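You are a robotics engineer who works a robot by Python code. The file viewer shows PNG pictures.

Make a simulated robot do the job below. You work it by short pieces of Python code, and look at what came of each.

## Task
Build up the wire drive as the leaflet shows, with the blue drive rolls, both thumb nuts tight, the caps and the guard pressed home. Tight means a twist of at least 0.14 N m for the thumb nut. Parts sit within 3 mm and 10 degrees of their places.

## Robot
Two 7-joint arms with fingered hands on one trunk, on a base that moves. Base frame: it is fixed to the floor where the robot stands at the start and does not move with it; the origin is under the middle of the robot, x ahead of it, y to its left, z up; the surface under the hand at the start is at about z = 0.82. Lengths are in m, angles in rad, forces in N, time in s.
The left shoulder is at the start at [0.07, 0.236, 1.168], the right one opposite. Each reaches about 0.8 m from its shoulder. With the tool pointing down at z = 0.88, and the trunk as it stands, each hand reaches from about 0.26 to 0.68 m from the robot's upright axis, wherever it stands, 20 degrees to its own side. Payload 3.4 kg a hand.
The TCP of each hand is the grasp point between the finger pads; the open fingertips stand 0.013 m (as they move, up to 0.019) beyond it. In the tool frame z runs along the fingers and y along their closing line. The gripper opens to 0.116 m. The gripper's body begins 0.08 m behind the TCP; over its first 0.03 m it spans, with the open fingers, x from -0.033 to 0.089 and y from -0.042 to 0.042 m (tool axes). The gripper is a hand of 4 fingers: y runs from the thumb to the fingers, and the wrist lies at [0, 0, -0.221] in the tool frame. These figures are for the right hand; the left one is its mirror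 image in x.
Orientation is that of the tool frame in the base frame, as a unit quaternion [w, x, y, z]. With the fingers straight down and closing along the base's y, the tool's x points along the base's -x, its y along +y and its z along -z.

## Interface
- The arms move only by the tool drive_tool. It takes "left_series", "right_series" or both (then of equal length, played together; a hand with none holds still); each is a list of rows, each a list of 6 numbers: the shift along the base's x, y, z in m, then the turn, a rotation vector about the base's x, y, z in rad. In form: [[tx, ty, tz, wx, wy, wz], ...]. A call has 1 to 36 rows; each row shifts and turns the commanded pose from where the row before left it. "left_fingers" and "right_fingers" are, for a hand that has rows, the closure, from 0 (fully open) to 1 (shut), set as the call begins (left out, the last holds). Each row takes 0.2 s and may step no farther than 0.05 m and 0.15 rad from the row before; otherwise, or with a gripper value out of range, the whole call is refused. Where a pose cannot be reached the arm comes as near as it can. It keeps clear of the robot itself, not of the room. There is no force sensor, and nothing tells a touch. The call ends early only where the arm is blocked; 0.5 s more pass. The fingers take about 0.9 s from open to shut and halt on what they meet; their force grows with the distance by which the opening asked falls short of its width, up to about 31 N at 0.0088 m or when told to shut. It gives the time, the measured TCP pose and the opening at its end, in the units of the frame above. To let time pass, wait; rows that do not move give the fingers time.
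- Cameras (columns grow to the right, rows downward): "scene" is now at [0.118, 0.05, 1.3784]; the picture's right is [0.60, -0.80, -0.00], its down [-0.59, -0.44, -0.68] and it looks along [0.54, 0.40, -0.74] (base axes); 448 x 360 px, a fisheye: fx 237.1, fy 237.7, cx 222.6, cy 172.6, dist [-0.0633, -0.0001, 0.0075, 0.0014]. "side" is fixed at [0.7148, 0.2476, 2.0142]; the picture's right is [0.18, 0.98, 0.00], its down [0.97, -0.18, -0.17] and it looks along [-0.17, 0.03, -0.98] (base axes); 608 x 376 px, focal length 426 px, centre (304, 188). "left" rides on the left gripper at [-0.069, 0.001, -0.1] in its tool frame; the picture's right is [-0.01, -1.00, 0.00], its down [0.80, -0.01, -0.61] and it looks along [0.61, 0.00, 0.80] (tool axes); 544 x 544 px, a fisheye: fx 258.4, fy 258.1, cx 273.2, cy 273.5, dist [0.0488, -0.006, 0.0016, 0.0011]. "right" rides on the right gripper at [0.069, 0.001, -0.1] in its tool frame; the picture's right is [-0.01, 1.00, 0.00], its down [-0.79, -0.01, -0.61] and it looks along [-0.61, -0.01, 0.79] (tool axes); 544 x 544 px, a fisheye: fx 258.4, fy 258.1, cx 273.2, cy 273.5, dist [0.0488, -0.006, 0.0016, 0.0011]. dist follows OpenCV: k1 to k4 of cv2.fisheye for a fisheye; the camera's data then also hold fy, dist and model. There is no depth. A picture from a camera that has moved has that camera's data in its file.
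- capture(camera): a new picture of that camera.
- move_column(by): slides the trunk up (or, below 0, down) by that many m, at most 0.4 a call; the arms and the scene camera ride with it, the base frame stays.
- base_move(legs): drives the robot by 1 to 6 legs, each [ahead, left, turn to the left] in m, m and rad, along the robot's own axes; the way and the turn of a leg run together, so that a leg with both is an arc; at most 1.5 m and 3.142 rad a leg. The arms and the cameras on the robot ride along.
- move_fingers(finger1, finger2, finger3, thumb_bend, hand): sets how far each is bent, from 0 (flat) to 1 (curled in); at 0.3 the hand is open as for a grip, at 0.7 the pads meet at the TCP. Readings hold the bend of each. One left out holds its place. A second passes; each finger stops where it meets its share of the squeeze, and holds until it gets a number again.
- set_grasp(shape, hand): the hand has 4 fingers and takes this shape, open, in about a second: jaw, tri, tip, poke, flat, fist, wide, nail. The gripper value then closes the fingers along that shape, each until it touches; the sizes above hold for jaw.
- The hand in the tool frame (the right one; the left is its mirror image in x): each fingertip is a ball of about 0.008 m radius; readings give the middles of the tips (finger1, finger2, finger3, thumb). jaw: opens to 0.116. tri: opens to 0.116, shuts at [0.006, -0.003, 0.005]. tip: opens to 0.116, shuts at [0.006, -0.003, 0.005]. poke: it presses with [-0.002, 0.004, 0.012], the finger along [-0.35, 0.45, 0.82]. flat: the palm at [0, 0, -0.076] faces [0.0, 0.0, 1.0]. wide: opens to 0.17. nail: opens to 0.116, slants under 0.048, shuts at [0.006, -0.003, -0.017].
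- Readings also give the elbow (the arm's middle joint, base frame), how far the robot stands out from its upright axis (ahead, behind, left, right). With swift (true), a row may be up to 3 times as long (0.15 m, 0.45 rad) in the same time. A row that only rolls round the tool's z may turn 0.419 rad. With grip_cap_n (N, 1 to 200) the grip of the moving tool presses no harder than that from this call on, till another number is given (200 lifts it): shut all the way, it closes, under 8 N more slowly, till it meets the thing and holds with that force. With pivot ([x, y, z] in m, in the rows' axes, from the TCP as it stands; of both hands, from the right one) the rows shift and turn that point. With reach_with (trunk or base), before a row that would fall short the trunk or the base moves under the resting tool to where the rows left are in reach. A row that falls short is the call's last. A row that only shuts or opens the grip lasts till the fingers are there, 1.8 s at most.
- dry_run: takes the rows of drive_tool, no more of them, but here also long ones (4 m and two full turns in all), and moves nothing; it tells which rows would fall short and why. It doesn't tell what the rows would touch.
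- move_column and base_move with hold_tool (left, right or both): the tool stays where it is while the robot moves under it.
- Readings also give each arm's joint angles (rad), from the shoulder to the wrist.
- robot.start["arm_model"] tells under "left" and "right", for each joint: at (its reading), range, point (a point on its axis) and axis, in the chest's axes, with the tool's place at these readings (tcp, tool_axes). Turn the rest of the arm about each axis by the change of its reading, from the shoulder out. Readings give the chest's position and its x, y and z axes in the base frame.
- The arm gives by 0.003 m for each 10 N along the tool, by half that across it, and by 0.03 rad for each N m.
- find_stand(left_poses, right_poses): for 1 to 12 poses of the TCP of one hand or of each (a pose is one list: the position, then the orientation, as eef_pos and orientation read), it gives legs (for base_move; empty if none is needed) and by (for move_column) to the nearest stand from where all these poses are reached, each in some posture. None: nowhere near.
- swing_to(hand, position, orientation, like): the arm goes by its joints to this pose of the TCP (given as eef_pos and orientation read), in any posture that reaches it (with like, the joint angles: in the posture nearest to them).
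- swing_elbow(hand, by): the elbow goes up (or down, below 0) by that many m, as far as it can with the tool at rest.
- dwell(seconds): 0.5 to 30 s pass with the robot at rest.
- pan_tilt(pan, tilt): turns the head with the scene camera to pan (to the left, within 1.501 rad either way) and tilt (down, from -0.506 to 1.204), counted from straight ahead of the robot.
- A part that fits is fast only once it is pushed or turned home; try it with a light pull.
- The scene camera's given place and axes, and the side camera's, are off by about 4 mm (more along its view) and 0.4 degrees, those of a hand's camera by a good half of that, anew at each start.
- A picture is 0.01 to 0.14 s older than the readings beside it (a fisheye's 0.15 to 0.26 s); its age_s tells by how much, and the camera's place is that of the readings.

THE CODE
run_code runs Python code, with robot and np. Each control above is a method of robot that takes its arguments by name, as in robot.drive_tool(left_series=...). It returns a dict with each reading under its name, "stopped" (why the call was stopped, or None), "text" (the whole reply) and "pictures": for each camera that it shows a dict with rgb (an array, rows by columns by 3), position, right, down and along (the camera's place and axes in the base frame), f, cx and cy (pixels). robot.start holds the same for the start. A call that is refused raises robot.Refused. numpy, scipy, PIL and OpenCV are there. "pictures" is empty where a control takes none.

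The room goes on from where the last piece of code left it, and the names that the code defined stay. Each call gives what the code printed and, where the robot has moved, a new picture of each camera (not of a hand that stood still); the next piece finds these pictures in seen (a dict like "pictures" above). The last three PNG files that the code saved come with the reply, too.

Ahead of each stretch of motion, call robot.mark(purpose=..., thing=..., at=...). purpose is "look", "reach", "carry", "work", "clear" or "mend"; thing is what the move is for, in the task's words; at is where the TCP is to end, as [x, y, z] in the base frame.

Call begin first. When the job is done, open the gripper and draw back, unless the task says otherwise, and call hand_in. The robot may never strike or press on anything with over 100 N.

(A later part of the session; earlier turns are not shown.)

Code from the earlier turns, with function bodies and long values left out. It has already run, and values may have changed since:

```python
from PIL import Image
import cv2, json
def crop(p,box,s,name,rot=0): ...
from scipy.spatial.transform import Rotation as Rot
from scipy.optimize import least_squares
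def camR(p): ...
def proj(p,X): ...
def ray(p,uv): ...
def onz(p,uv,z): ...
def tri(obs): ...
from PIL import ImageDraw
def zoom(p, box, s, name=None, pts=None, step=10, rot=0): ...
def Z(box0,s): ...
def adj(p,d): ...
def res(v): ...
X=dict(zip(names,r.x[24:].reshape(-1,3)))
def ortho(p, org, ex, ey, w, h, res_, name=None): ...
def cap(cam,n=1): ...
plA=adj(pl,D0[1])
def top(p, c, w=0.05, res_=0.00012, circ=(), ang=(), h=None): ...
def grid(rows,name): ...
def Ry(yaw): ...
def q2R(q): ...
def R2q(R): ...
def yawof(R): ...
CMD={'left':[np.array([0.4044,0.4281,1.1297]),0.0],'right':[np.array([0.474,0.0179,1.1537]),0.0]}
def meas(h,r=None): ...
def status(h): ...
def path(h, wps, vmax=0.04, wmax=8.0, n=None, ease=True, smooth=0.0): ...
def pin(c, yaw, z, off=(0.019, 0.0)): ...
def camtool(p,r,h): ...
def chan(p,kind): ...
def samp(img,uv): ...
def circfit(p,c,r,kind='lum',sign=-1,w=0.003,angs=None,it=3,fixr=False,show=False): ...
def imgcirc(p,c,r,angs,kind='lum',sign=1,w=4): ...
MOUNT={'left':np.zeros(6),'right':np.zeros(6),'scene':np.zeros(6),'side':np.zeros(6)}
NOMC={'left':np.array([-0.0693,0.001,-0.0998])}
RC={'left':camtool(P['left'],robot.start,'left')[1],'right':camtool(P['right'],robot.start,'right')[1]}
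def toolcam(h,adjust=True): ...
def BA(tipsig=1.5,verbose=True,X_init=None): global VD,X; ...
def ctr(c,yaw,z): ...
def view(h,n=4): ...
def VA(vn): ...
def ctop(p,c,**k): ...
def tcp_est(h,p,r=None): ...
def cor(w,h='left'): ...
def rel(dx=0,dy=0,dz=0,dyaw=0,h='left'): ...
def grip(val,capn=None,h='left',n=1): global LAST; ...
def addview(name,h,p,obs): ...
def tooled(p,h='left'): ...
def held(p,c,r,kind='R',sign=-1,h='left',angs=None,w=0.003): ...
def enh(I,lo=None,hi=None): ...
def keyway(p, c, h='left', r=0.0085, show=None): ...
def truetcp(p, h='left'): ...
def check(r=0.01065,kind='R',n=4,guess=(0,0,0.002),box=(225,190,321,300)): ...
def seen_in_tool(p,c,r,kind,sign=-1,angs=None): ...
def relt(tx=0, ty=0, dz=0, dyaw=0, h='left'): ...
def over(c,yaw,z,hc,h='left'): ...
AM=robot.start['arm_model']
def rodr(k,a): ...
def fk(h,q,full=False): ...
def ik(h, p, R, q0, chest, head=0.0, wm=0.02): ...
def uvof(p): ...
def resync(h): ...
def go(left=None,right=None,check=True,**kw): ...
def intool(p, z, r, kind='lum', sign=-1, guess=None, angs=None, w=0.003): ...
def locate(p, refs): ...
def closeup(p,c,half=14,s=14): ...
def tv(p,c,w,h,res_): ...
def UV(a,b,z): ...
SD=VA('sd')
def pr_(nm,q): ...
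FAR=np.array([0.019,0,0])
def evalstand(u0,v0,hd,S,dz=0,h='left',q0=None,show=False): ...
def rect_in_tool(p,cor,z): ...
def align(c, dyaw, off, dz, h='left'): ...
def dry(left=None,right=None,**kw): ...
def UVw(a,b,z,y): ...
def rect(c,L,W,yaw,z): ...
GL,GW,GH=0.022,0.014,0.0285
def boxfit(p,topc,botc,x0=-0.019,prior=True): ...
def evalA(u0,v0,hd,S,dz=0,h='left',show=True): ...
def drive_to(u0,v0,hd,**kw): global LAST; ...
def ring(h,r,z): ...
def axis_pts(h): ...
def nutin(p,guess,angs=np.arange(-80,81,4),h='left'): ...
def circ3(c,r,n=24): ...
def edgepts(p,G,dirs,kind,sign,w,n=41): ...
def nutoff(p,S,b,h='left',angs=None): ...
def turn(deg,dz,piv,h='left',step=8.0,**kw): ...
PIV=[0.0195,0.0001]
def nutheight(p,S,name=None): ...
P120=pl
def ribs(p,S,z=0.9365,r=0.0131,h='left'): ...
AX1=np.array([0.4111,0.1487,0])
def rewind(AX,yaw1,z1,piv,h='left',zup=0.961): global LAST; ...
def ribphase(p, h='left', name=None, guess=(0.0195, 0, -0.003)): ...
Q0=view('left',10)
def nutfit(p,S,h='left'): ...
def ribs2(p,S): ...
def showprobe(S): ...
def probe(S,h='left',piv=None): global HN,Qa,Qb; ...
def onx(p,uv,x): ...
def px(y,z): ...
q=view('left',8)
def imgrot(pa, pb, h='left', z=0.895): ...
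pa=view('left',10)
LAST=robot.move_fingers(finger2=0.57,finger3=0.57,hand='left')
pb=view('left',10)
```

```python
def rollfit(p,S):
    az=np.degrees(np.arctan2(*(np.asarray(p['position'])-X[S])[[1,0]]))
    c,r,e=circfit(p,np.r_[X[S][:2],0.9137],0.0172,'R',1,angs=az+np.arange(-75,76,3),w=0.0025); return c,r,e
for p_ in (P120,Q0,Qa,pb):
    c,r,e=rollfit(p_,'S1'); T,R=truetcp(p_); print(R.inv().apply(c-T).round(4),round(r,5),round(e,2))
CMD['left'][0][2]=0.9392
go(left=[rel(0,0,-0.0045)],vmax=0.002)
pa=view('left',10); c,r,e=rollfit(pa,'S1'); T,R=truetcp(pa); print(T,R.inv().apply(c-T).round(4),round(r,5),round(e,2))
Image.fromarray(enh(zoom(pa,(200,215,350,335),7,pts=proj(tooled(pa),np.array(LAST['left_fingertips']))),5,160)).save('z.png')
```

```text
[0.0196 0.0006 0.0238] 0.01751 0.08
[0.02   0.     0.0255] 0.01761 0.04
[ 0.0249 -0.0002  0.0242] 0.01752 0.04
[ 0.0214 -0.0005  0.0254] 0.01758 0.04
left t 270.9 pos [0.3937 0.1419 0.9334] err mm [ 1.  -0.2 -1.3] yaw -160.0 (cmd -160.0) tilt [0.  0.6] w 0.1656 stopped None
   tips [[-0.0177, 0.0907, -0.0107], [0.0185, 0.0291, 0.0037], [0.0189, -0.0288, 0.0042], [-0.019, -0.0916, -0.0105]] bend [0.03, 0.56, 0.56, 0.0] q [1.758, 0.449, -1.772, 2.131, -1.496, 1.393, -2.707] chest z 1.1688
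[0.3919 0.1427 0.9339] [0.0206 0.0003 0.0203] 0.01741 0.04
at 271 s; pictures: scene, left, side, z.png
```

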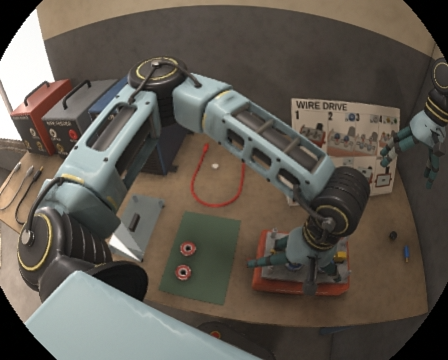

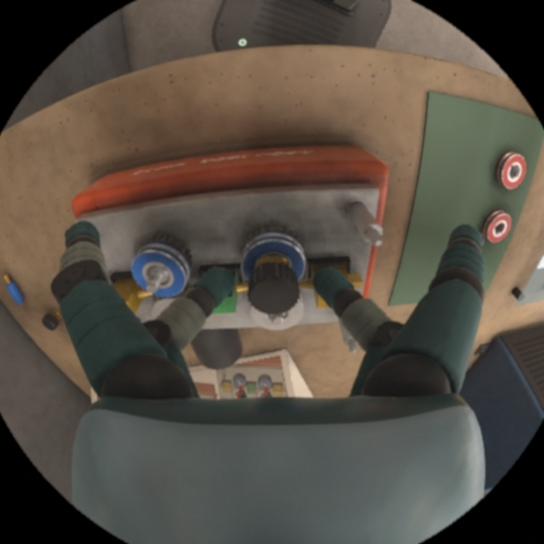

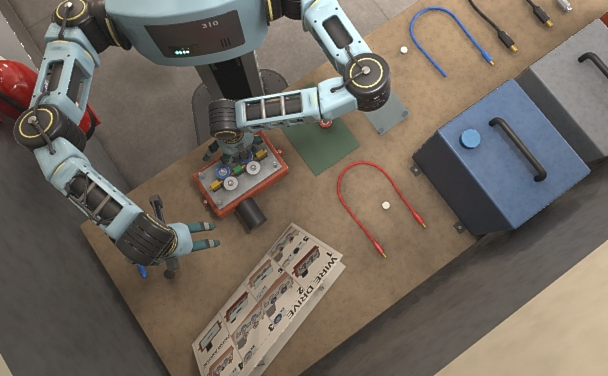

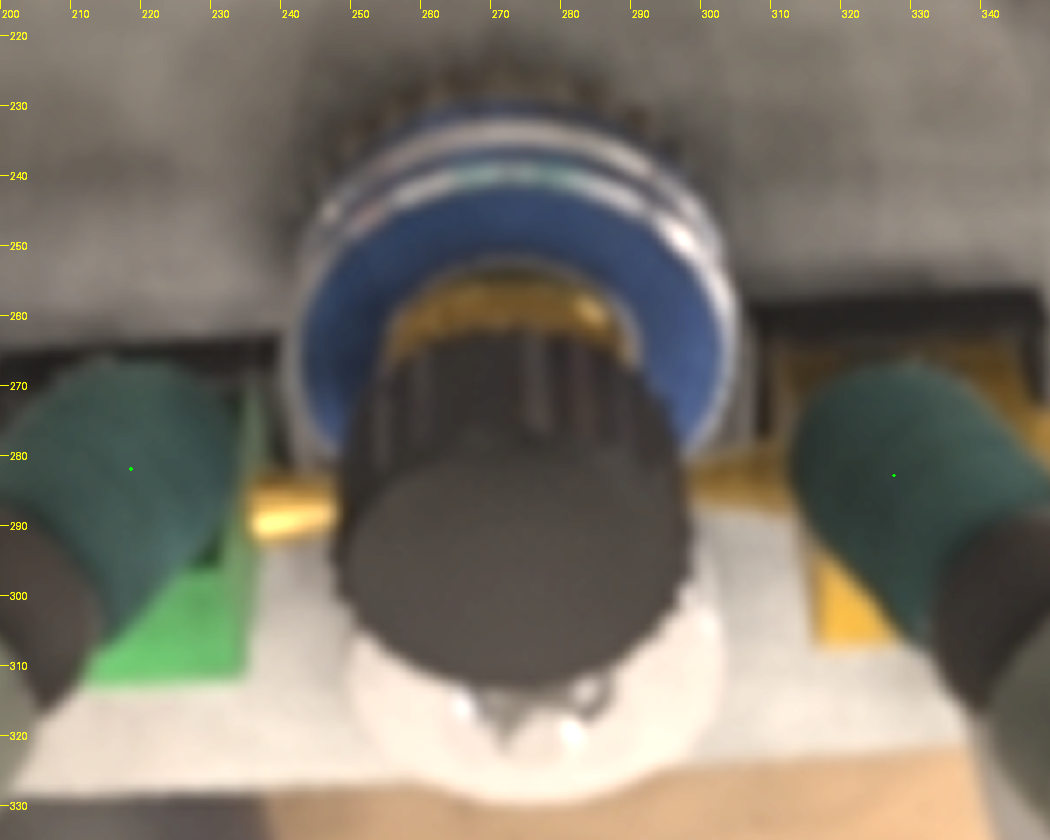

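```python
LAST=robot.move_fingers(finger2=0.85,finger3=0.85,hand='left'); status('left')
Qa=view('left',10)
p,y=CMD['left']; c=p+Ry(y).apply([0.0206,0,0])
go(left=[over(c,y-4,p[2],[0.0198,0]),over(c,y-8.5,p[2],[0.0194,0])],wmax=3)
Qb=view('left',10); showprobe('S1')
LAST=robot.move_fingers(finger2=0.57,finger3=0.57,hand='left'); status('left')
pb=view('left',10); imgrot(Qb,pb)
```

```text
left t 272.2 pos [0.3906 0.1415 0.9335] err mm [-2.1 -0.6 -1.2] yaw -160.0 (cmd -160.0) tilt [0.1 0.5] w 0.1656 stopped None
   tips [[-0.0177, 0.0907, -0.0107], [0.0187, 0.0182, 0.003], [0.0185, -0.0176, 0.0042], [-0.019, -0.0916, -0.0105]] bend [0.03, 0.63, 0.64, 0.0] q [1.756, 0.449, -1.772, 2.133, -1.496, 1.391, -2.709] chest z 1.1688
left t 273.7 pos [0.3916 0.1447 0.9333] err mm [-1.5 -0.6 -1.4] yaw -168.3 (cmd -168.5) tilt [-0.1  0.6] w 0.1656 stopped None
   tips [[-0.0177, 0.0907, -0.0107], [0.0187, 0.0182, 0.003], [0.0185, -0.0176, 0.0042], [-0.019, -0.0916, -0.0105]] bend [0.03, 0.63, 0.64, 0.0] q [1.751, 0.461, -1.768, 2.136, -1.499, 1.396, -2.857] chest z 1.1684
yaw -160.0 top z 0.9389, in tool [ 0.0212  0.0004 -0.0054]
yaw -168.1 top z 0.9387, in tool [ 0.0199  0.0003 -0.0055]
left t 275.3 pos [0.3926 0.1442 0.9357] err mm [-0.5 -1.1  1. ] yaw -168.5 (cmd -168.5) tilt [0.2 0.5] w 0.1656 stopped None
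   tips [[-0.0177, 0.0907, -0.0107], [0.0187, 0.0279, 0.0042], [0.0196, -0.0277, 0.0044], [-0.019, -0.0916, -0.0105]] bend [0.03, 0.56, 0.56, 0.0] q [1.752, 0.461, -1.766, 2.136, -1.501, 1.398, -2.861] chest z 1.1684
141 pts; shift mm [ 0.57 -0.14 -0.44] turn deg [ 0.57 -0.74 -0.83] med res 1.61
at 275 s; pictures: scene, left, side, u.png
```

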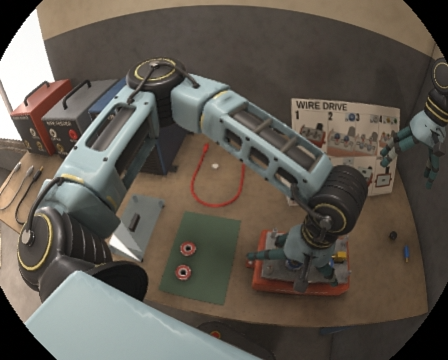

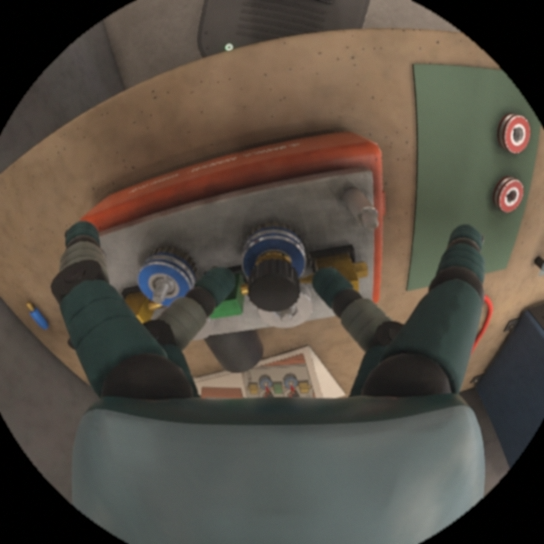

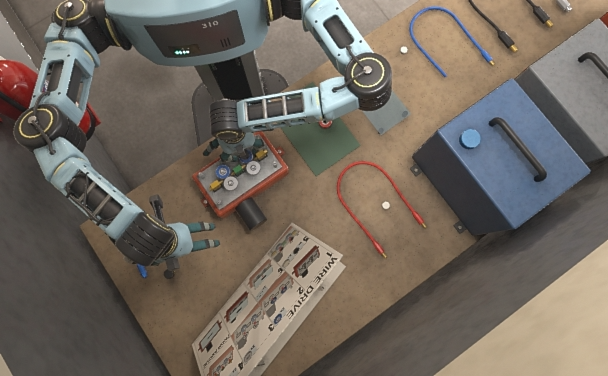

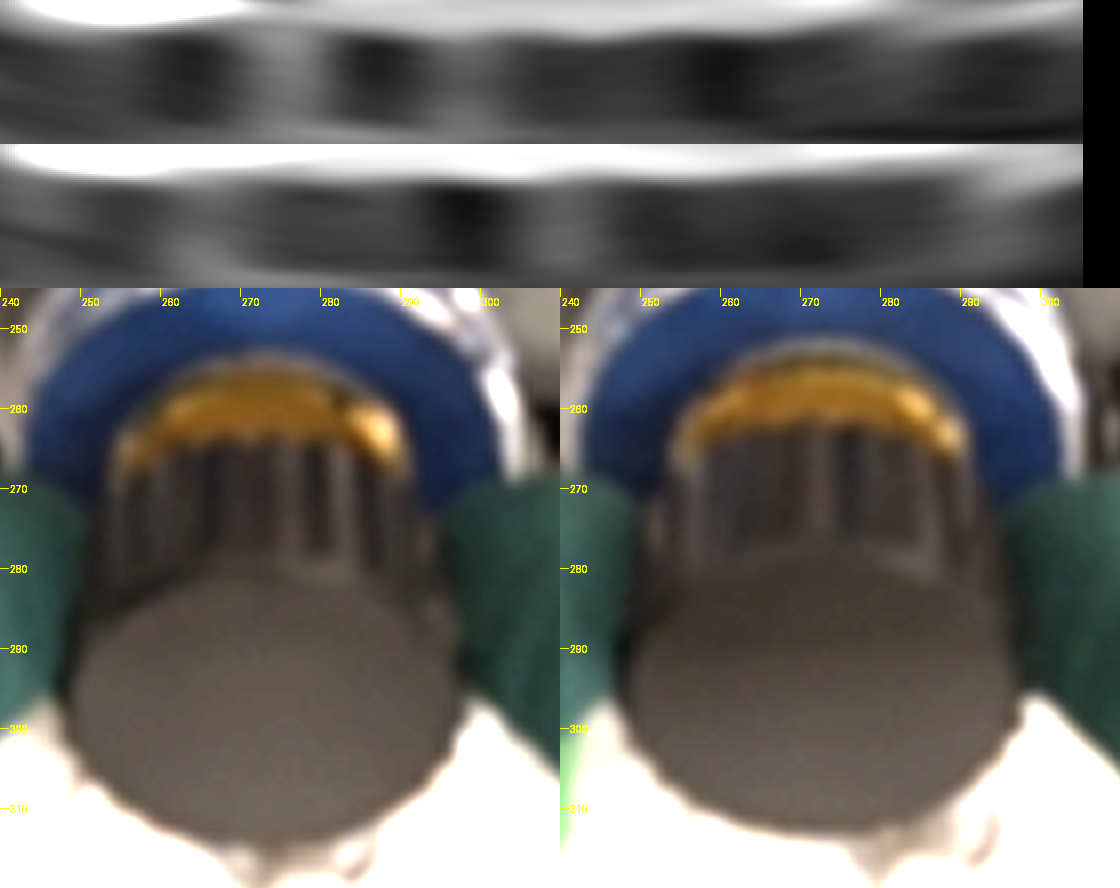

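```python
def imgrot(pa,pb,h='left',show=None):
    T,R=truetcp(pa,h)
    def nrm(p):
        a=np.log(chan(p,'lum')+8); a=cv2.GaussianBlur(a,(0,0),0.8)-cv2.GaussianBlur(a,(0,0),5); return np.clip(a*200+128,0,255).astype(np.uint8)
    a8,b8=nrm(pa),nrm(pb)
    m=np.zeros(a8.shape,np.uint8); cv2.circle(m,(272,272),262,255,-1); m[215:,55:490]=0; m[350:]=0
    f=cv2.goodFeaturesToTrack(a8,300,0.01,6,mask=m)
    g,st,_=cv2.calcOpticalFlowPyrLK(a8,b8,f,None,winSize=(15,15),maxLevel=2)
    f2,st2,_=cv2.calcOpticalFlowPyrLK(b8,a8,g,None,winSize=(15,15),maxLevel=2)
    k=(st[:,0]==1)&(np.linalg.norm(f2-f,axis=2)[:,0]<0.15); f=f[k,0].astype(float); g=g[k,0].astype(float)
    Pz=onz(pa,f,0.895); uvv=np.array([uvof(x) for x in Pz]); g2=uvof(X['G2'])
    on=(np.abs(uvv[:,0]-g2[0])<0.068)&(np.abs(uvv[:,1]-g2[1])<0.112); Pt=np.where(on[:,None],Pz,onz(pa,f,0.82))
    fl=(~on)&(np.array([uvof(x)[0] for x in Pt])<0.30); Pt=np.where(fl[:,None],onz(pa,f,0.2),Pt)
    def res(d):
        Rr=Rot.from_rotvec(d[3:]); return (proj(pa,T+Rr.inv().apply(Pt-T-d[:3]))-g).ravel()
    r=least_squares(res,np.zeros(6),loss='soft_l1',f_scale=0.2,x_scale=[1e-3]*3+[1e-2]*3)
    r=least_squares(res,r.x,loss='cauchy',f_scale=0.2,x_scale=[1e-3]*3+[1e-2]*3)
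    print(len(g),'pts; shift mm',(r.x[:3]*1e3).round(2),'turn deg',np.degrees(r.x[3:]).round(2),'med res %.2f'%np.median(np.abs(r.fun)))
    if show:
        I=Image.fromarray(np.asarray(pa['rgb'])).resize((1088,1088)); D=ImageDraw.Draw(I)
        for a,b in zip(f,g): D.line([tuple(2*a),tuple(2*a+16*(b-a))],fill=(0,255,0)); D.ellipse([2*a[0]-2,2*a[1]-2,2*a[0]+2,2*a[1]+2],fill=(255,0,0))
        I.save(show)
    return r.x
imgrot(Qb,pb,show='z.png'); imgrot(pa,Qa)
```

```text
119 pts; shift mm [1.13 0.04 0.58] turn deg [ 0.27 -0.44 -0.68] med res 0.08
107 pts; shift mm [-0.23  0.16 -1.17] turn deg [-0.06  0.04 -0.06] med res 0.06
at 275 s; pictures: z.png
```

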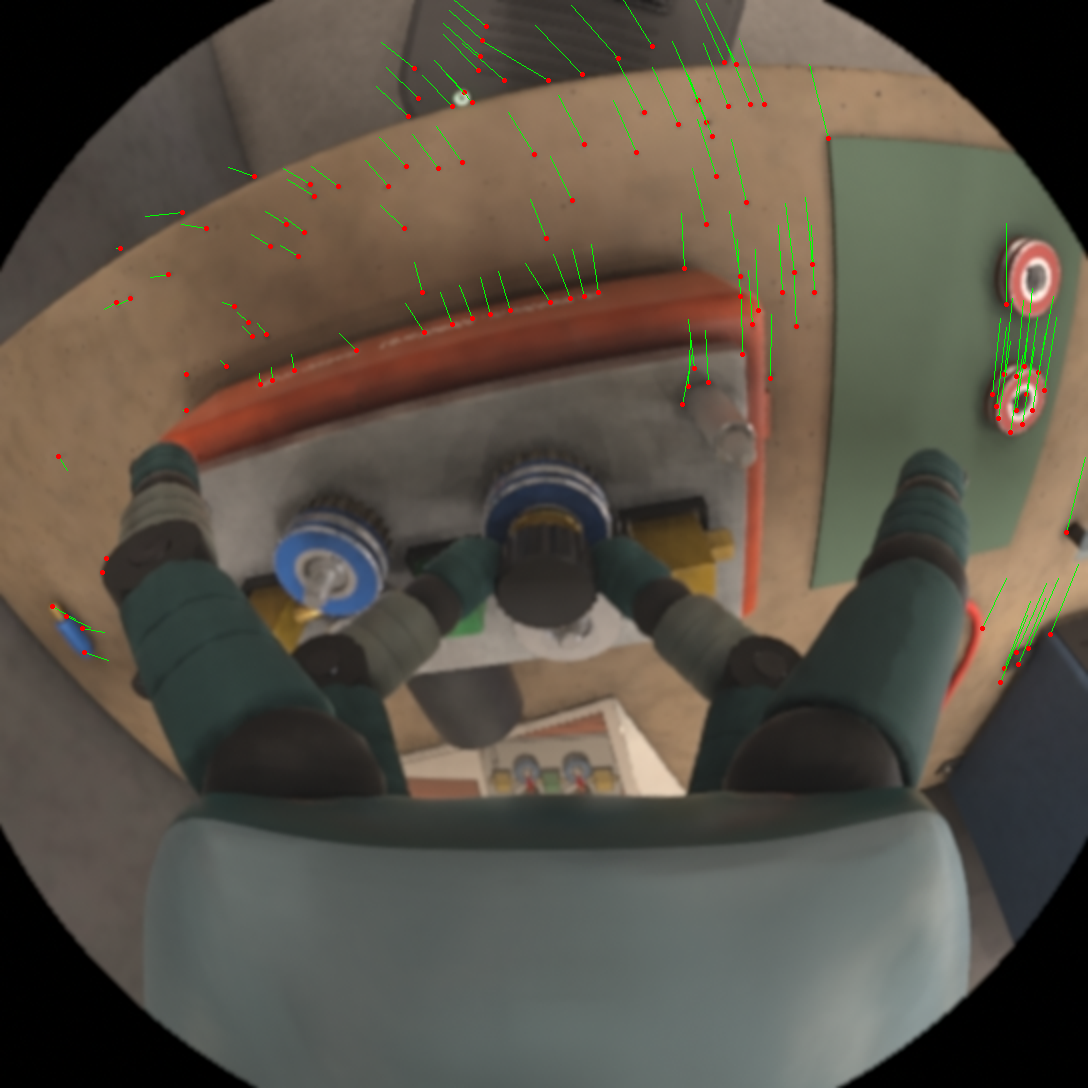

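```python
pr=view('right',12)
tipsR=np.array([[0.019,0.066,0.005],[-0.019,0.066,0.005],[-0.019,-0.066,0.005],[0.019,-0.066,0.005]])
tR=tooled(pr,'right'); tR0=toolcam('right',False); tR0['rgb']=pr['rgb']
tL=tooled(plA,'left')
A=np.asarray(zoom(pr,(50,190,500,430),3,pts=np.r_[proj(tR,tipsR)],step=20)); I=Image.fromarray(A); D=ImageDraw.Draw(I)
for q in proj(tR0,tipsR): a_,b_=(q[0]-50)*3,(q[1]-190)*3; D.ellipse([a_-2,b_-2,a_+2,b_+2],fill=(255,0,0))
B=np.asarray(zoom(plA,(50,190,500,430),3,pts=proj(tL,tipsR),step=20))
grid([[enh(I)],[enh(B)]],'z.png')
print(proj(tR,tipsR),proj(tR0,tipsR),proj(tL,tipsR)); print(NOMC,RC)
```

```text
[[395.0955 223.7274]
 [378.1937 284.3745]
 [146.9923 285.4473]
 [126.772  226.9229]] [[408.1647 222.9349]
 [389.7773 283.6058]
 [155.7652 285.2819]
 [136.1207 225.2583]] [[155.6808 280.2515]
 [137.498  218.8098]
 [410.4829 221.8184]
 [390.6502 282.2701]]
{'left': array([-0.0693,  0.001 , -0.0998]), 'right': array([ 0.0692,  0.001 , -0.1001])} {'left': array([[-0.0085,  0.7944,  0.6073],
       [-1.    , -0.0072, -0.0046],
       [ 0.0007, -0.6073,  0.7945]]), 'right': array([[-0.0083, -0.7941, -0.6077],
       [ 1.    , -0.0074, -0.004 ],
       [-0.0013, -0.6077,  0.7942]])}
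at 275 s; pictures: z.png
```

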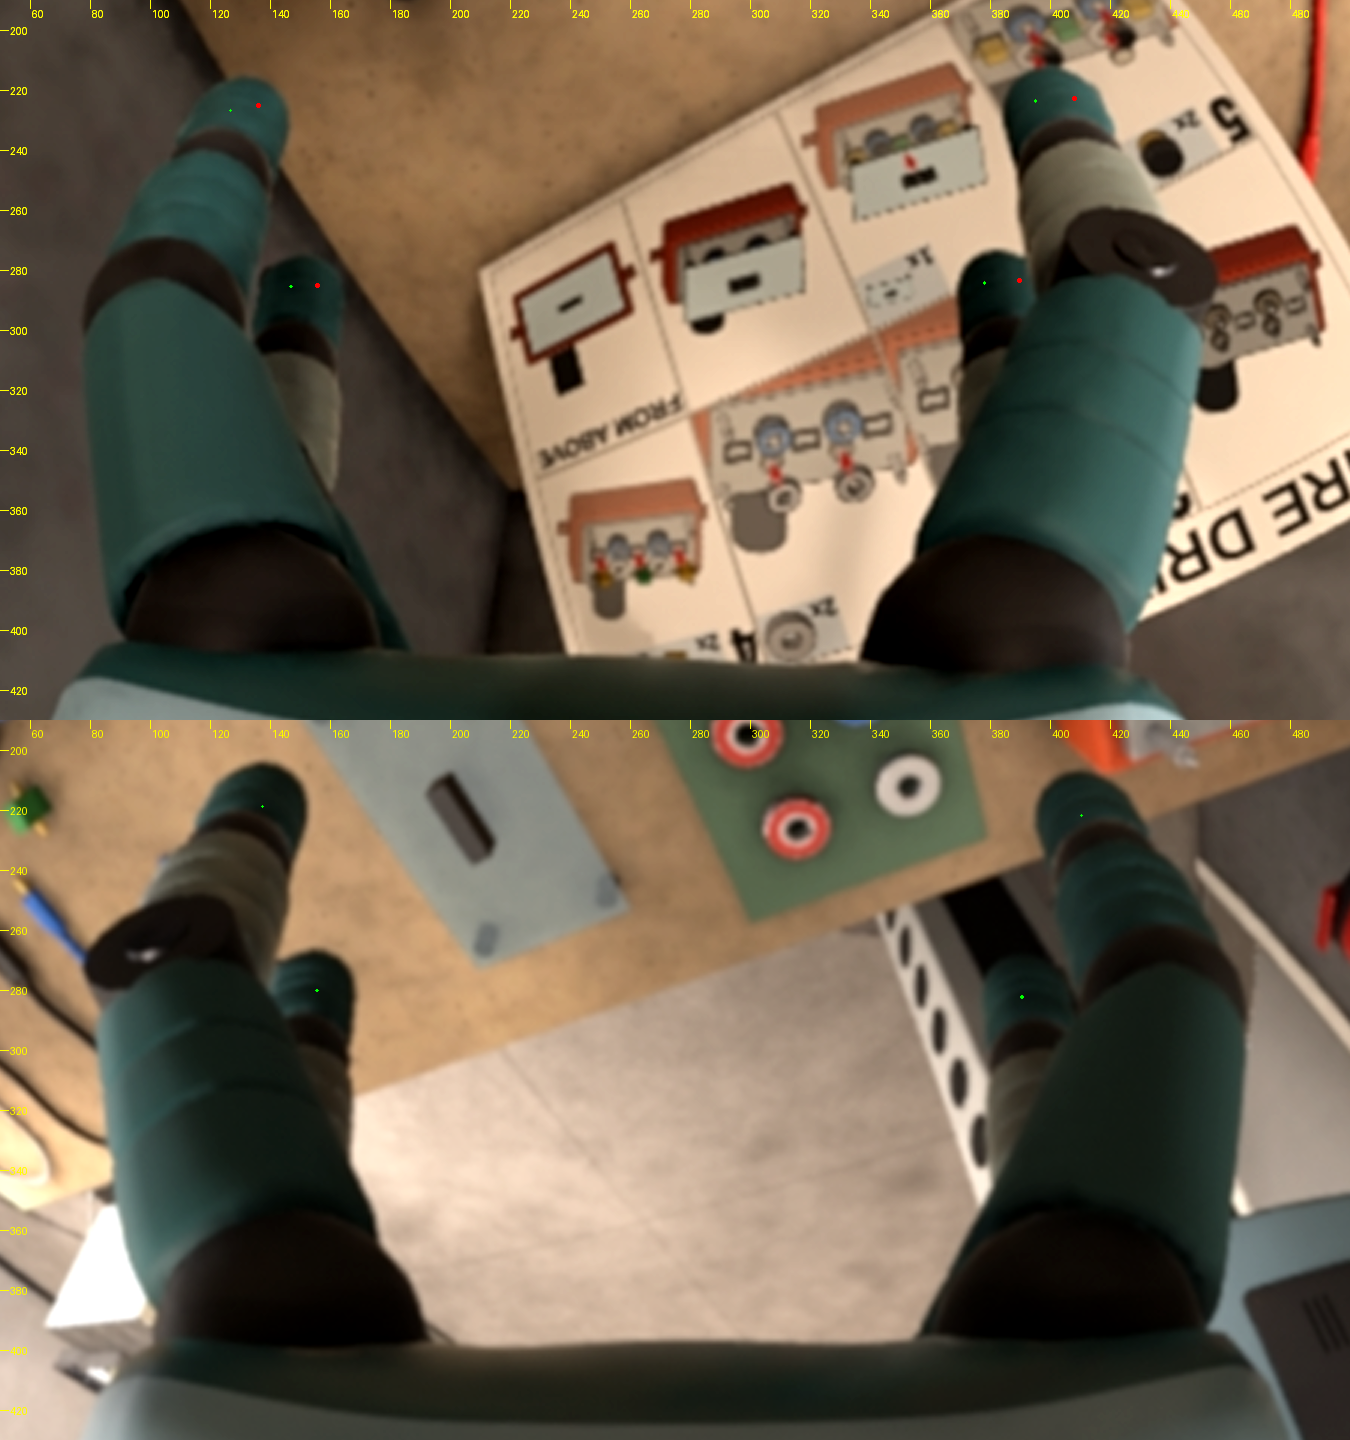

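```python
Lp=np.array([(191,398.3),(355.5,396.5),(272,397.5)]); Rp=np.array([(338,409.5),(176,406.5),(257,408.5)])
P3=onx(tL,Lp,-0.031); print(P3); P3[:,0]*=-1
obs3=np.r_[tipsR,P3[:2]]; obs2=np.r_[[(398.9,226.5),(381.4,286.6),(152.3,289.0),(131.4,229.8)],Rp[:2]]
def f(d): return np.r_[((proj(adj(tR0,d),obs3)-obs2)/np.r_[[0.5]*4,[1.5]*2][:,None]).ravel(),d[:3]/0.004,d[3:]/0.008]
r=least_squares(f,np.zeros(6),x_scale=[1e-3]*3+[1e-2]*3); print(r.x,r.fun.round(1),MOUNT['right'])
MR_old=MOUNT['right'].copy(); MOUNT['right']=r.x
pr=view('right',10)
pts=np.r_[proj(pr,circ3(np.r_[X['S2'][:2],0.9137],0.01067)),proj(pr,circ3(np.r_[X['P2'][:2],0.9137],0.0183)),proj(pr,circ3(np.r_[X['P1'][:2],0.9137],0.0183)),proj(pr,rect(X['G3'],GL,GW,115,0.9235)),proj(pr,np.array([X['postBR'],X['postBL']]))]
A=zoom(pr,(300,0,500,110),6,pts=pts)
B=zoom(pr,(120,130,220,210),6,pts=proj(pr,circ3([0.6761,-0.1122,0.842],0.013)))
grid([[np.asarray(A)],[np.asarray(B)]],'z.png')
```

```text
[[-0.031   0.0135 -0.084 ]
 [-0.031  -0.0116 -0.0836]
 [-0.031   0.0012 -0.0832]]
[ 0.0029 -0.0013 -0.0018  0.0047  0.006   0.0032] [ 1.4  0.2  1.7 -0.1 -2.4 -0.4 -0.6  0.8 -3.  -0.5  3.1 -0.8  0.7 -0.3 -0.5  0.6  0.8  0.4] [ 0.0063 -0.0002 -0.0016  0.0008  0.0013 -0.0015]
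at 275 s; pictures: z.png
```

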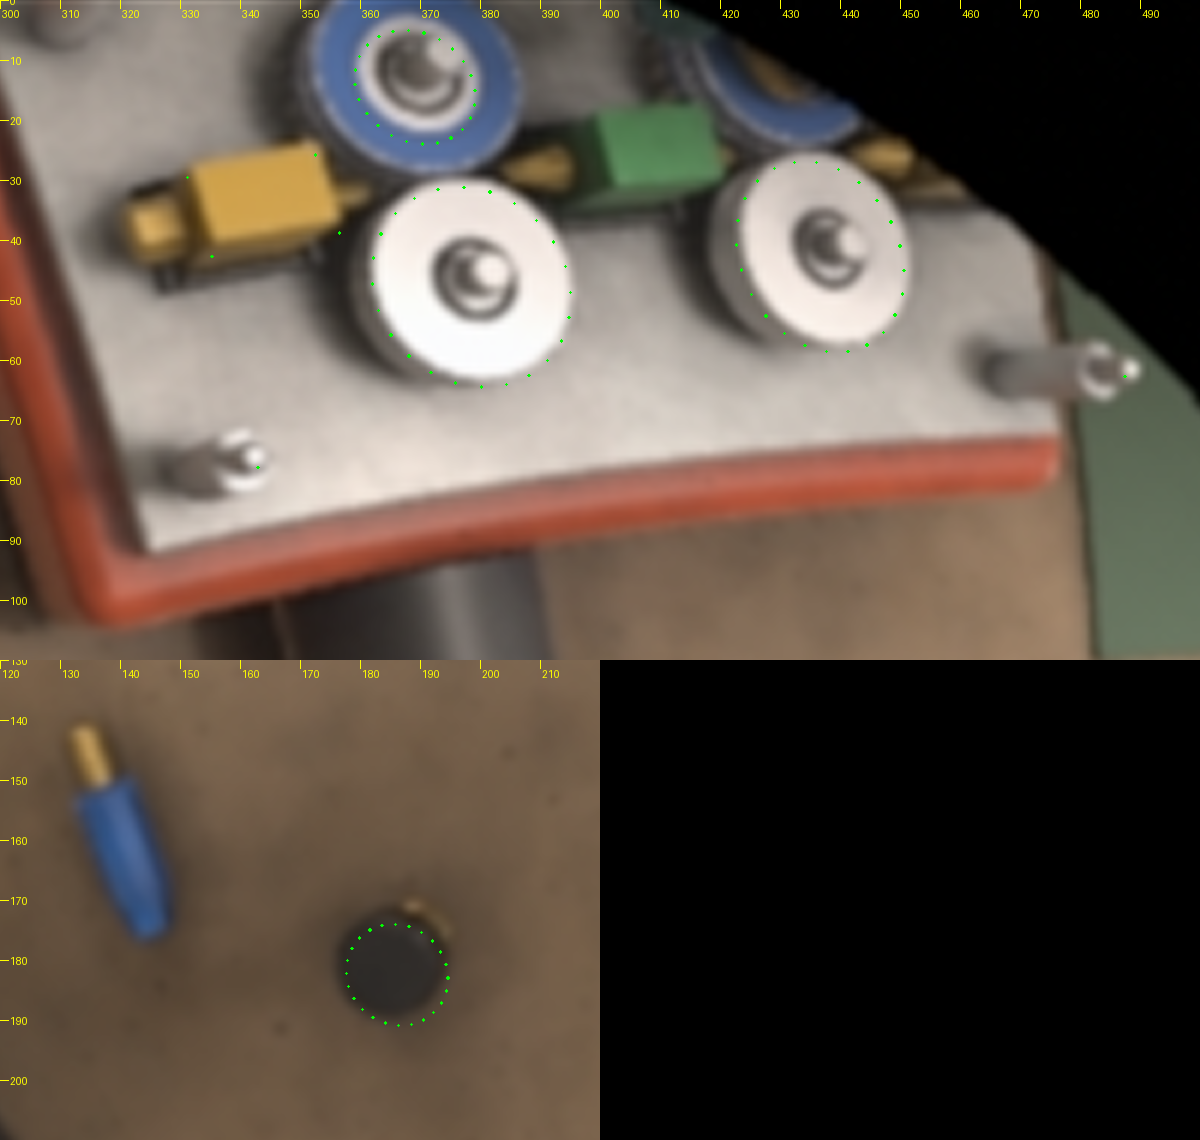

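```python
ps=cap('side',6); sd=dict(SD); sd['rgb']=ps['rgb']; sd['f32']=ps['f32']
c,r,e=circfit(pr,onz(pr,np.array([184.8,181.0]),0.842),0.0128,'R',1,w=0.004); print('nut2',c,r,e,uvof(c)); NU2=c.copy()
print('plug',onz(pr,np.array([(134,142),(145,175.)]),0.828))
FARR=np.array([-0.019,0,0]); PIVR=[-0.0192,0.0]
ch=np.array(LAST['chest position']); q0=np.array(LAST['right_joint angles'])
for nm,w in [('nut2 y%d'%y,over(NU2,y,0.84,FARR)) for y in (-20,0,20,45,70)]+[('S2 y%d'%y,over(X['S2'],y,0.94,FARR)) for y in (20,70,110,145,165,-30,-100,-150,-175)]:
    q=q0.copy(); q[6]=np.clip(-np.radians(w[3]+20),-2.9,2.9)
    qq,e,m,el=ik('right',w[:3],Ry(w[3]),q,ch,0.005); print(nm,'err %.3f margin %.2f j%d'%(e,m.min(),m.argmin()+1),np.round(qq,2),el.round(2))
print(AM['right']['range'])
for y in (0,20,45):
    w=over(NU2,y,0.84,FARR); print(y,dry(right=[(w[0],w[1],0.9,y),w]))
```

```text
nut2 [ 0.6732 -0.1135  0.842 ] 0.014644413628363027 0.4741353037564207 [ 0.5631 -0.3861]
plug [[ 0.6182 -0.1985  0.828 ]
 [ 0.6703 -0.184   0.828 ]]
nut2 y-20 err 0.000 margin 0.61 j6 [ 1.37  0.49 -1.57  0.99  1.47 -1.39 -0.7 ] [ 0.38 -0.23  1.12]
nut2 y0 err 0.000 margin 0.61 j6 [ 1.37  0.51 -1.57  1.    1.48 -1.39 -1.06] [ 0.38 -0.23  1.12]
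nut2 y20 err 0.000 margin 0.61 j6 [ 1.37  0.52 -1.57  1.    1.48 -1.39 -1.43] [ 0.38 -0.24  1.12]
nut2 y45 err 0.000 margin 0.61 j6 [ 1.37  0.51 -1.57  0.96  1.48 -1.39 -1.89] [ 0.38 -0.23  1.12]
nut2 y70 err 0.000 margin 0.62 j6 [ 1.37  0.48 -1.57  0.89  1.49 -1.39 -2.37] [ 0.38 -0.23  1.12]
S2 y20 err 0.000 margin 0.50 j4 [ 1.75  0.46 -1.77  2.02  1.67 -1.4  -0.38] [ 0.39 -0.22  1.21]
S2 y70 err 0.000 margin 0.51 j4 [ 1.75  0.49 -1.77  2.    1.67 -1.41 -1.3 ] [ 0.38 -0.23  1.21]
S2 y110 err 0.000 margin 0.56 j4 [ 1.74  0.48 -1.76  1.95  1.67 -1.42 -2.04] [ 0.38 -0.23  1.21]
S2 y145 err 0.000 margin 0.33 j7 [ 1.7   0.46 -1.73  1.9   1.65 -1.44 -2.67] [ 0.39 -0.22  1.2 ]
S2 y165 err 0.001 margin 0.00 j7 [ 1.59  0.44 -1.62  1.88  1.57 -1.53 -3.  ] [ 0.39 -0.22  1.17]
S2 y-30 err 0.000 margin 0.54 j4 [ 1.75  0.4  -1.76  1.97  1.68 -1.4   0.51] [ 0.39 -0.21  1.21]
S2 y-100 err 0.000 margin 0.61 j6 [ 1.74  0.35 -1.76  1.87  1.69 -1.4   1.67] [ 0.4  -0.19  1.21]
S2 y-150 err 0.000 margin 0.51 j7 [ 1.78  0.37 -1.8   1.85  1.72 -1.37  2.49] [ 0.39 -0.2   1.22]
S2 y-175 err 0.000 margin 0.11 j7 [ 1.91  0.36 -1.94  1.86  1.82 -1.26  2.89] [ 0.39 -0.2   1.25]
[[-1.15192, 2.96706], [-0.40143, 2.56563], [-2.56563, 2.56563], [0.03491, 2.51327], [-2.86234, 2.86234], [-2.00713, 2.00713], [-3.00197, 3.00197]]
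0 every row is in reach
20 every row is in reach
45 every row is in reach
at 275 s; pictures: scene, side
```

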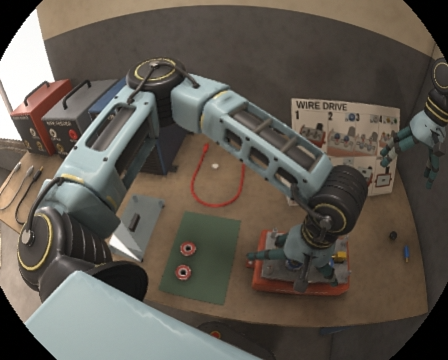

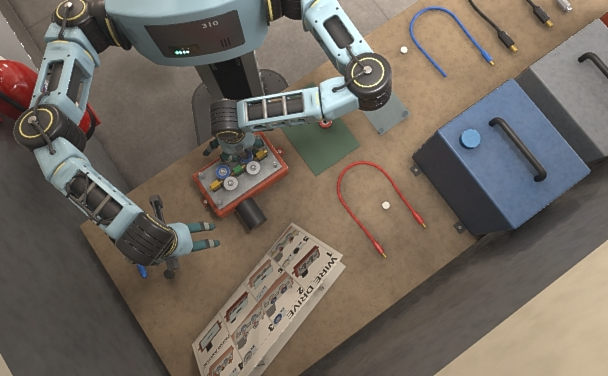

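```python
CA1=np.array([0.5978,0.5059,0.829])
p0=CMD['left'][0].copy()
robot.mark(purpose='clear',thing='thumb nut',at=[float(p0[0]),float(p0[1]),0.975])
go(left=[rel(0,0,0.025),rel(0.004,0.004,0.042,4)],vmax=0.02)
wn=over(NU2,70,0.880,FARR); wc=over(CA1,42,0.878,FAR)
robot.mark(purpose='reach',thing='thumb nut',at=[float(wn[0]),float(wn[1]),0.84])
LAST=robot.move_fingers(finger1=0.02,thumb_bend=0.02,finger2=0.52,finger3=0.52,hand='right'); status('right')
WL=[UVw(0.54,0.09,0.985,-100),UVw(0.67,0.19,0.96,-15),(wc[0]-0.008,wc[1]-0.008,0.91,36),wc]
WR=[(0.652,-0.08,1.02,35),(wn[0],wn[1]+0.002,0.92,67),wn]
print(dry(WL,WR,smooth=1.5))
```

```text
left t 276.9 pos [0.3963 0.1488 0.975 ] err mm [-0.8 -0.5 -1.7] yaw -164.3 (cmd -164.5) tilt [-0.   0.3] w 0.1656 stopped None
   tips [[-0.0177, 0.0907, -0.0107], [0.0187, 0.0279, 0.0042], [0.0187, -0.0285, 0.0047], [-0.019, -0.0916, -0.0105]] bend [0.03, 0.56, 0.56, 0.0] q [1.812, 0.489, -1.684, 2.131, -1.395, 1.466, -2.82] chest z 1.1689
right t 279.2 pos [0.6275 0.0048 1.1014] err mm [-0.7 -1.1 -0.1] yaw 7.2 (cmd 7.2) tilt [-0.1 -0. ] w 0.1662 stopped None
   tips [[0.0178, 0.0907, -0.0105], [-0.0193, 0.0339, 0.0047], [-0.0187, -0.0341, 0.0041], [0.0186, -0.0902, -0.0095]] bend [0.0, 0.52, 0.52, 0.07] q [1.84, 0.283, -1.499, 1.004, 1.714, -1.831, -0.941] chest z 1.1689
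every row is in reach
at 279 s; pictures: scene, right, left, side
```

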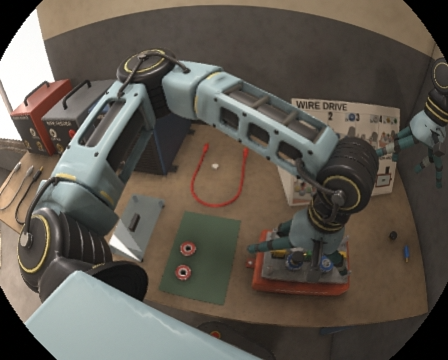

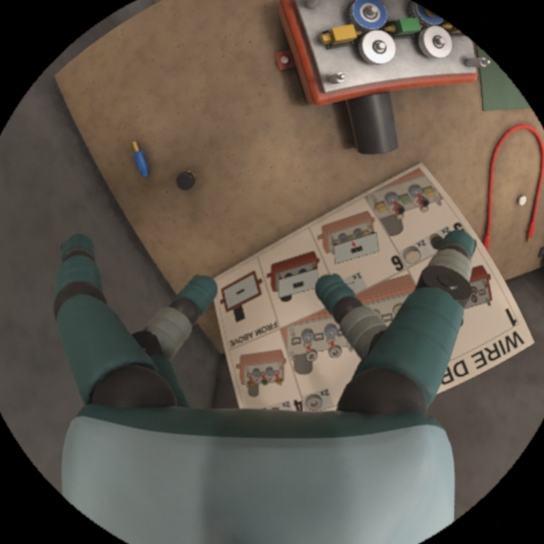

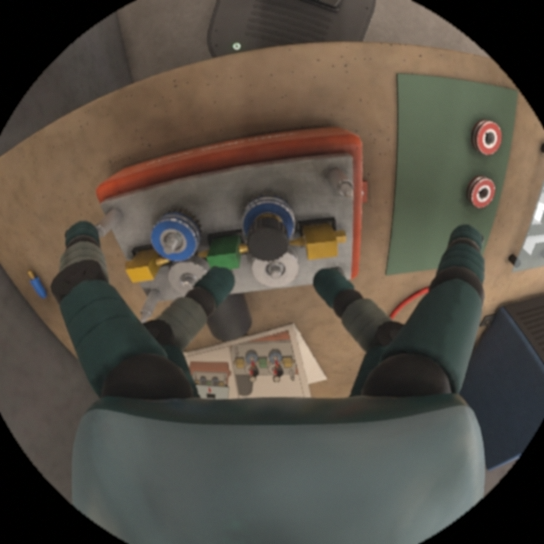

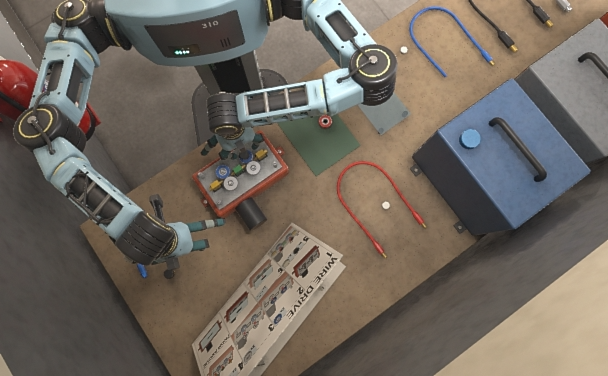

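```python
go(left=WL,right=WR,smooth=1.5,lf=0.6)
pr=view('right',8); pl=view('left',8)
A=enh(zoom(pr,(220,205,320,305),7,pts=proj(pr,circ3(NU2,0.0127))),5,150)
B=enh(zoom(pl,(220,185,320,285),7,pts=proj(pl,circ3(CA1,0.0107))),5,250)
grid([[A,B]],'z.png')
```

```text
left t 285.4 pos [0.6108 0.5201 0.8754] err mm [-1.1  1.5 -2.6] yaw 41.9 (cmd 42.0) tilt [-0.1 -0.4] w 0.0461 stopped None
   tips [[-0.0193, 0.0313, 0.0044], [0.0187, 0.0304, 0.0055], [0.0191, -0.0319, 0.0035], [-0.0184, -0.0308, 0.0038]] bend [0.54, 0.54, 0.54, 0.54] q [1.628, 0.932, -1.913, 1.155, -1.41, 1.312, -0.644] chest z 1.1709
right t 285.4 pos [ 0.6671 -0.1308  0.8796] err mm [ 0.4  0.6 -0.4] yaw 69.8 (cmd 70.0) tilt [-0.4 -0. ] w 0.1662 stopped None
   tips [[0.0178, 0.0907, -0.0105], [-0.0193, 0.0339, 0.0047], [-0.0187, -0.0341, 0.0041], [0.0186, -0.0902, -0.0095]] bend [0.0, 0.52, 0.52, 0.07] q [1.459, 0.525, -1.602, 0.974, 1.539, -1.447, -2.334] chest z 1.1709
at 285 s; pictures: scene, right, left, side, z.png
```

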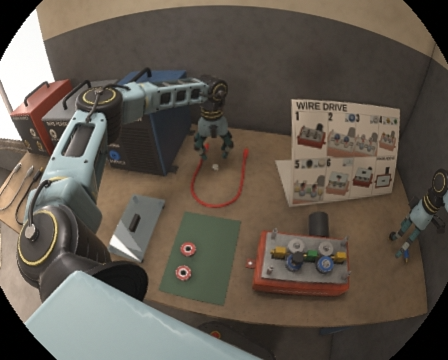

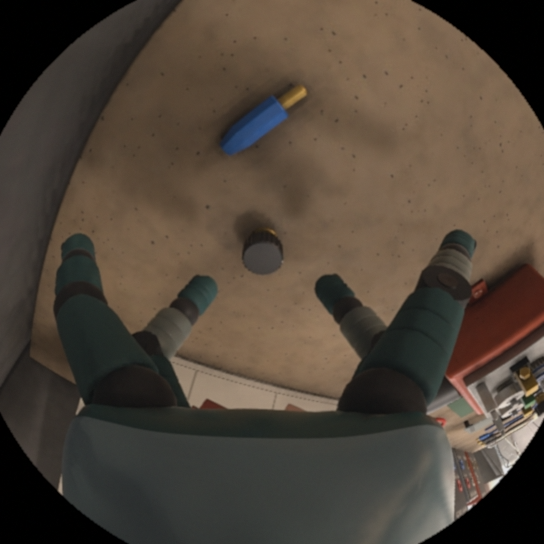

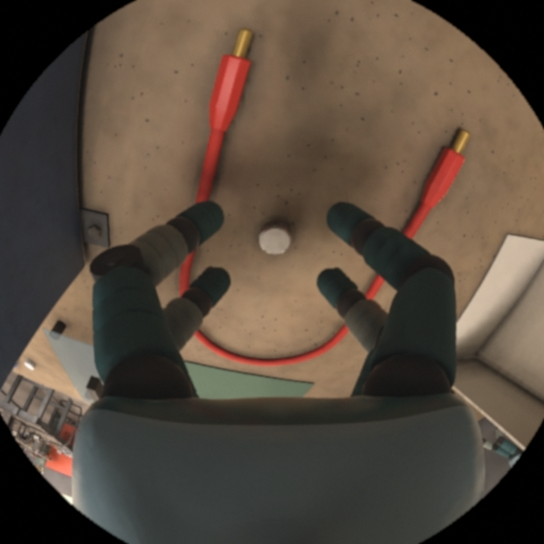

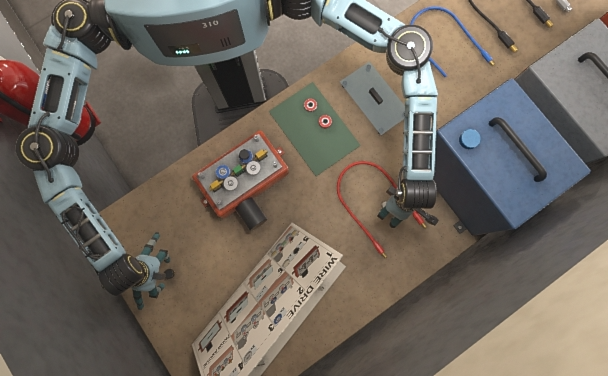

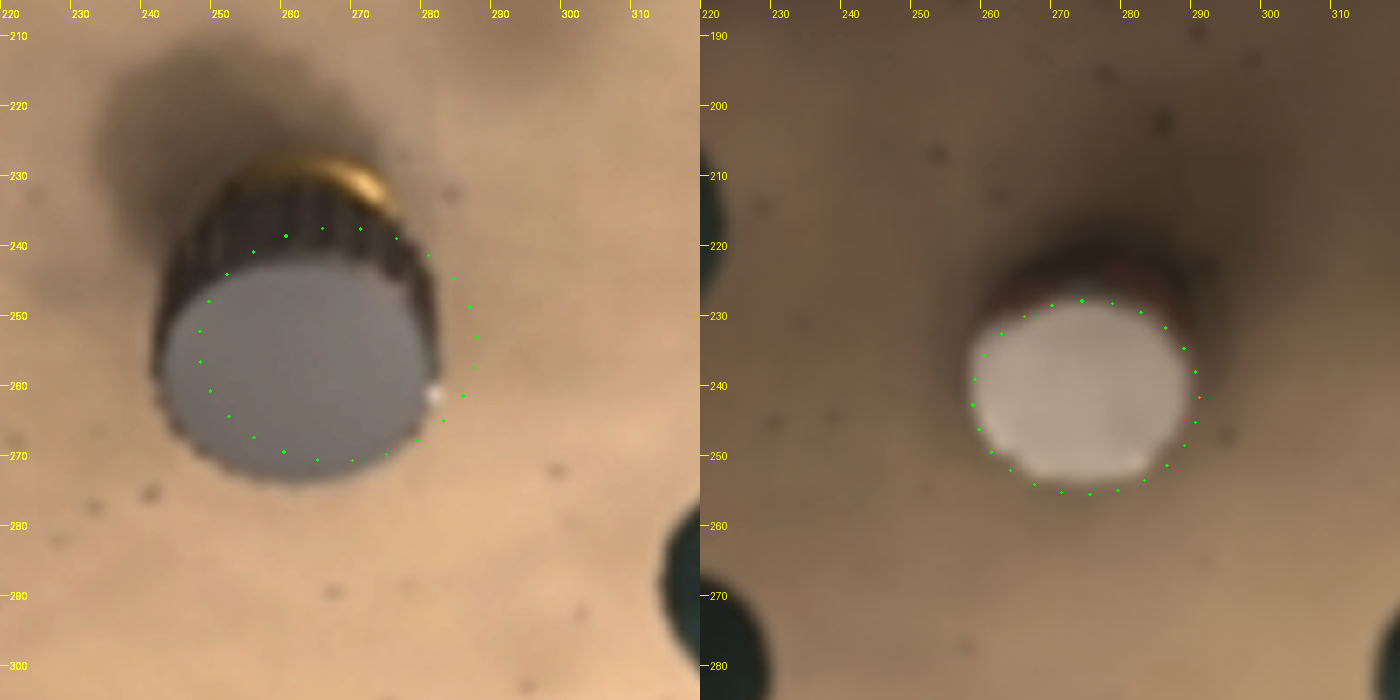

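```python
NH=0.0235
c,r,e=circfit(pr,onz(pr,np.array([262,257.5]),0.82+NH),0.0127,'R',1,angs=70+np.arange(-85,86,4),w=0.002); print(c,r,e); NU2=c.copy()
T,R=truetcp(pr,'right'); print(T,R.inv().apply(c-T))
d=c-(T+R.apply([-0.0192,0,0])); print(d)
go(right=[rel(d[0],d[1],-0.015,0,'right'),rel(d[0],d[1],0.8408-0.880,0,'right')],vmax=0.014,extra={'grip_cap_n':200})
pr=view('right',8); T,R=truetcp(pr,'right'); print(T)
def nutinR(p,guess,angs=180+np.arange(-80,81,4)):
    return circfit(tooled(p,'right'),np.array(guess,float),0.0127,'R',1,angs=angs)
c,r,e=nutinR(pr,[-0.019,0,T[2]-0.82-NH]); print(c,r,e)
Image.fromarray(enh(zoom(pr,(190,220,340,340),7,pts=np.r_[proj(tooled(pr,'right'),circ3(c,r)),proj(tooled(pr,'right'),np.array(LAST['right_fingertips']))]),5,150)).save('z.png')
```

```text
[ 0.6774 -0.1139  0.8435] 0.013251367274556084 0.10521971355811725
[ 0.6682 -0.1315  0.8799] [-0.0199 -0.0028  0.0363]
[ 0.0026 -0.0004 -0.0363]
right t 287.0 pos [ 0.6699 -0.133   0.842 ] err mm [ 0.6 -1.2  1.2] yaw 69.8 (cmd 70.0) tilt [-0.3 -0.1] w 0.1662 stopped None
   tips [[0.0178, 0.0907, -0.0105], [-0.0193, 0.0339, 0.0047], [-0.0187, -0.0341, 0.0041], [0.0186, -0.0902, -0.0095]] bend [0.0, 0.52, 0.52, 0.07] q [1.389, 0.475, -1.6, 0.874, 1.517, -1.384, -2.379] chest z 1.1709
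[ 0.6711 -0.1335  0.8408]
[-0.0196  0.0007 -0.0027] 0.01252141465018855 0.13345022101905224
at 287 s; pictures: scene, right, side, z.png
```

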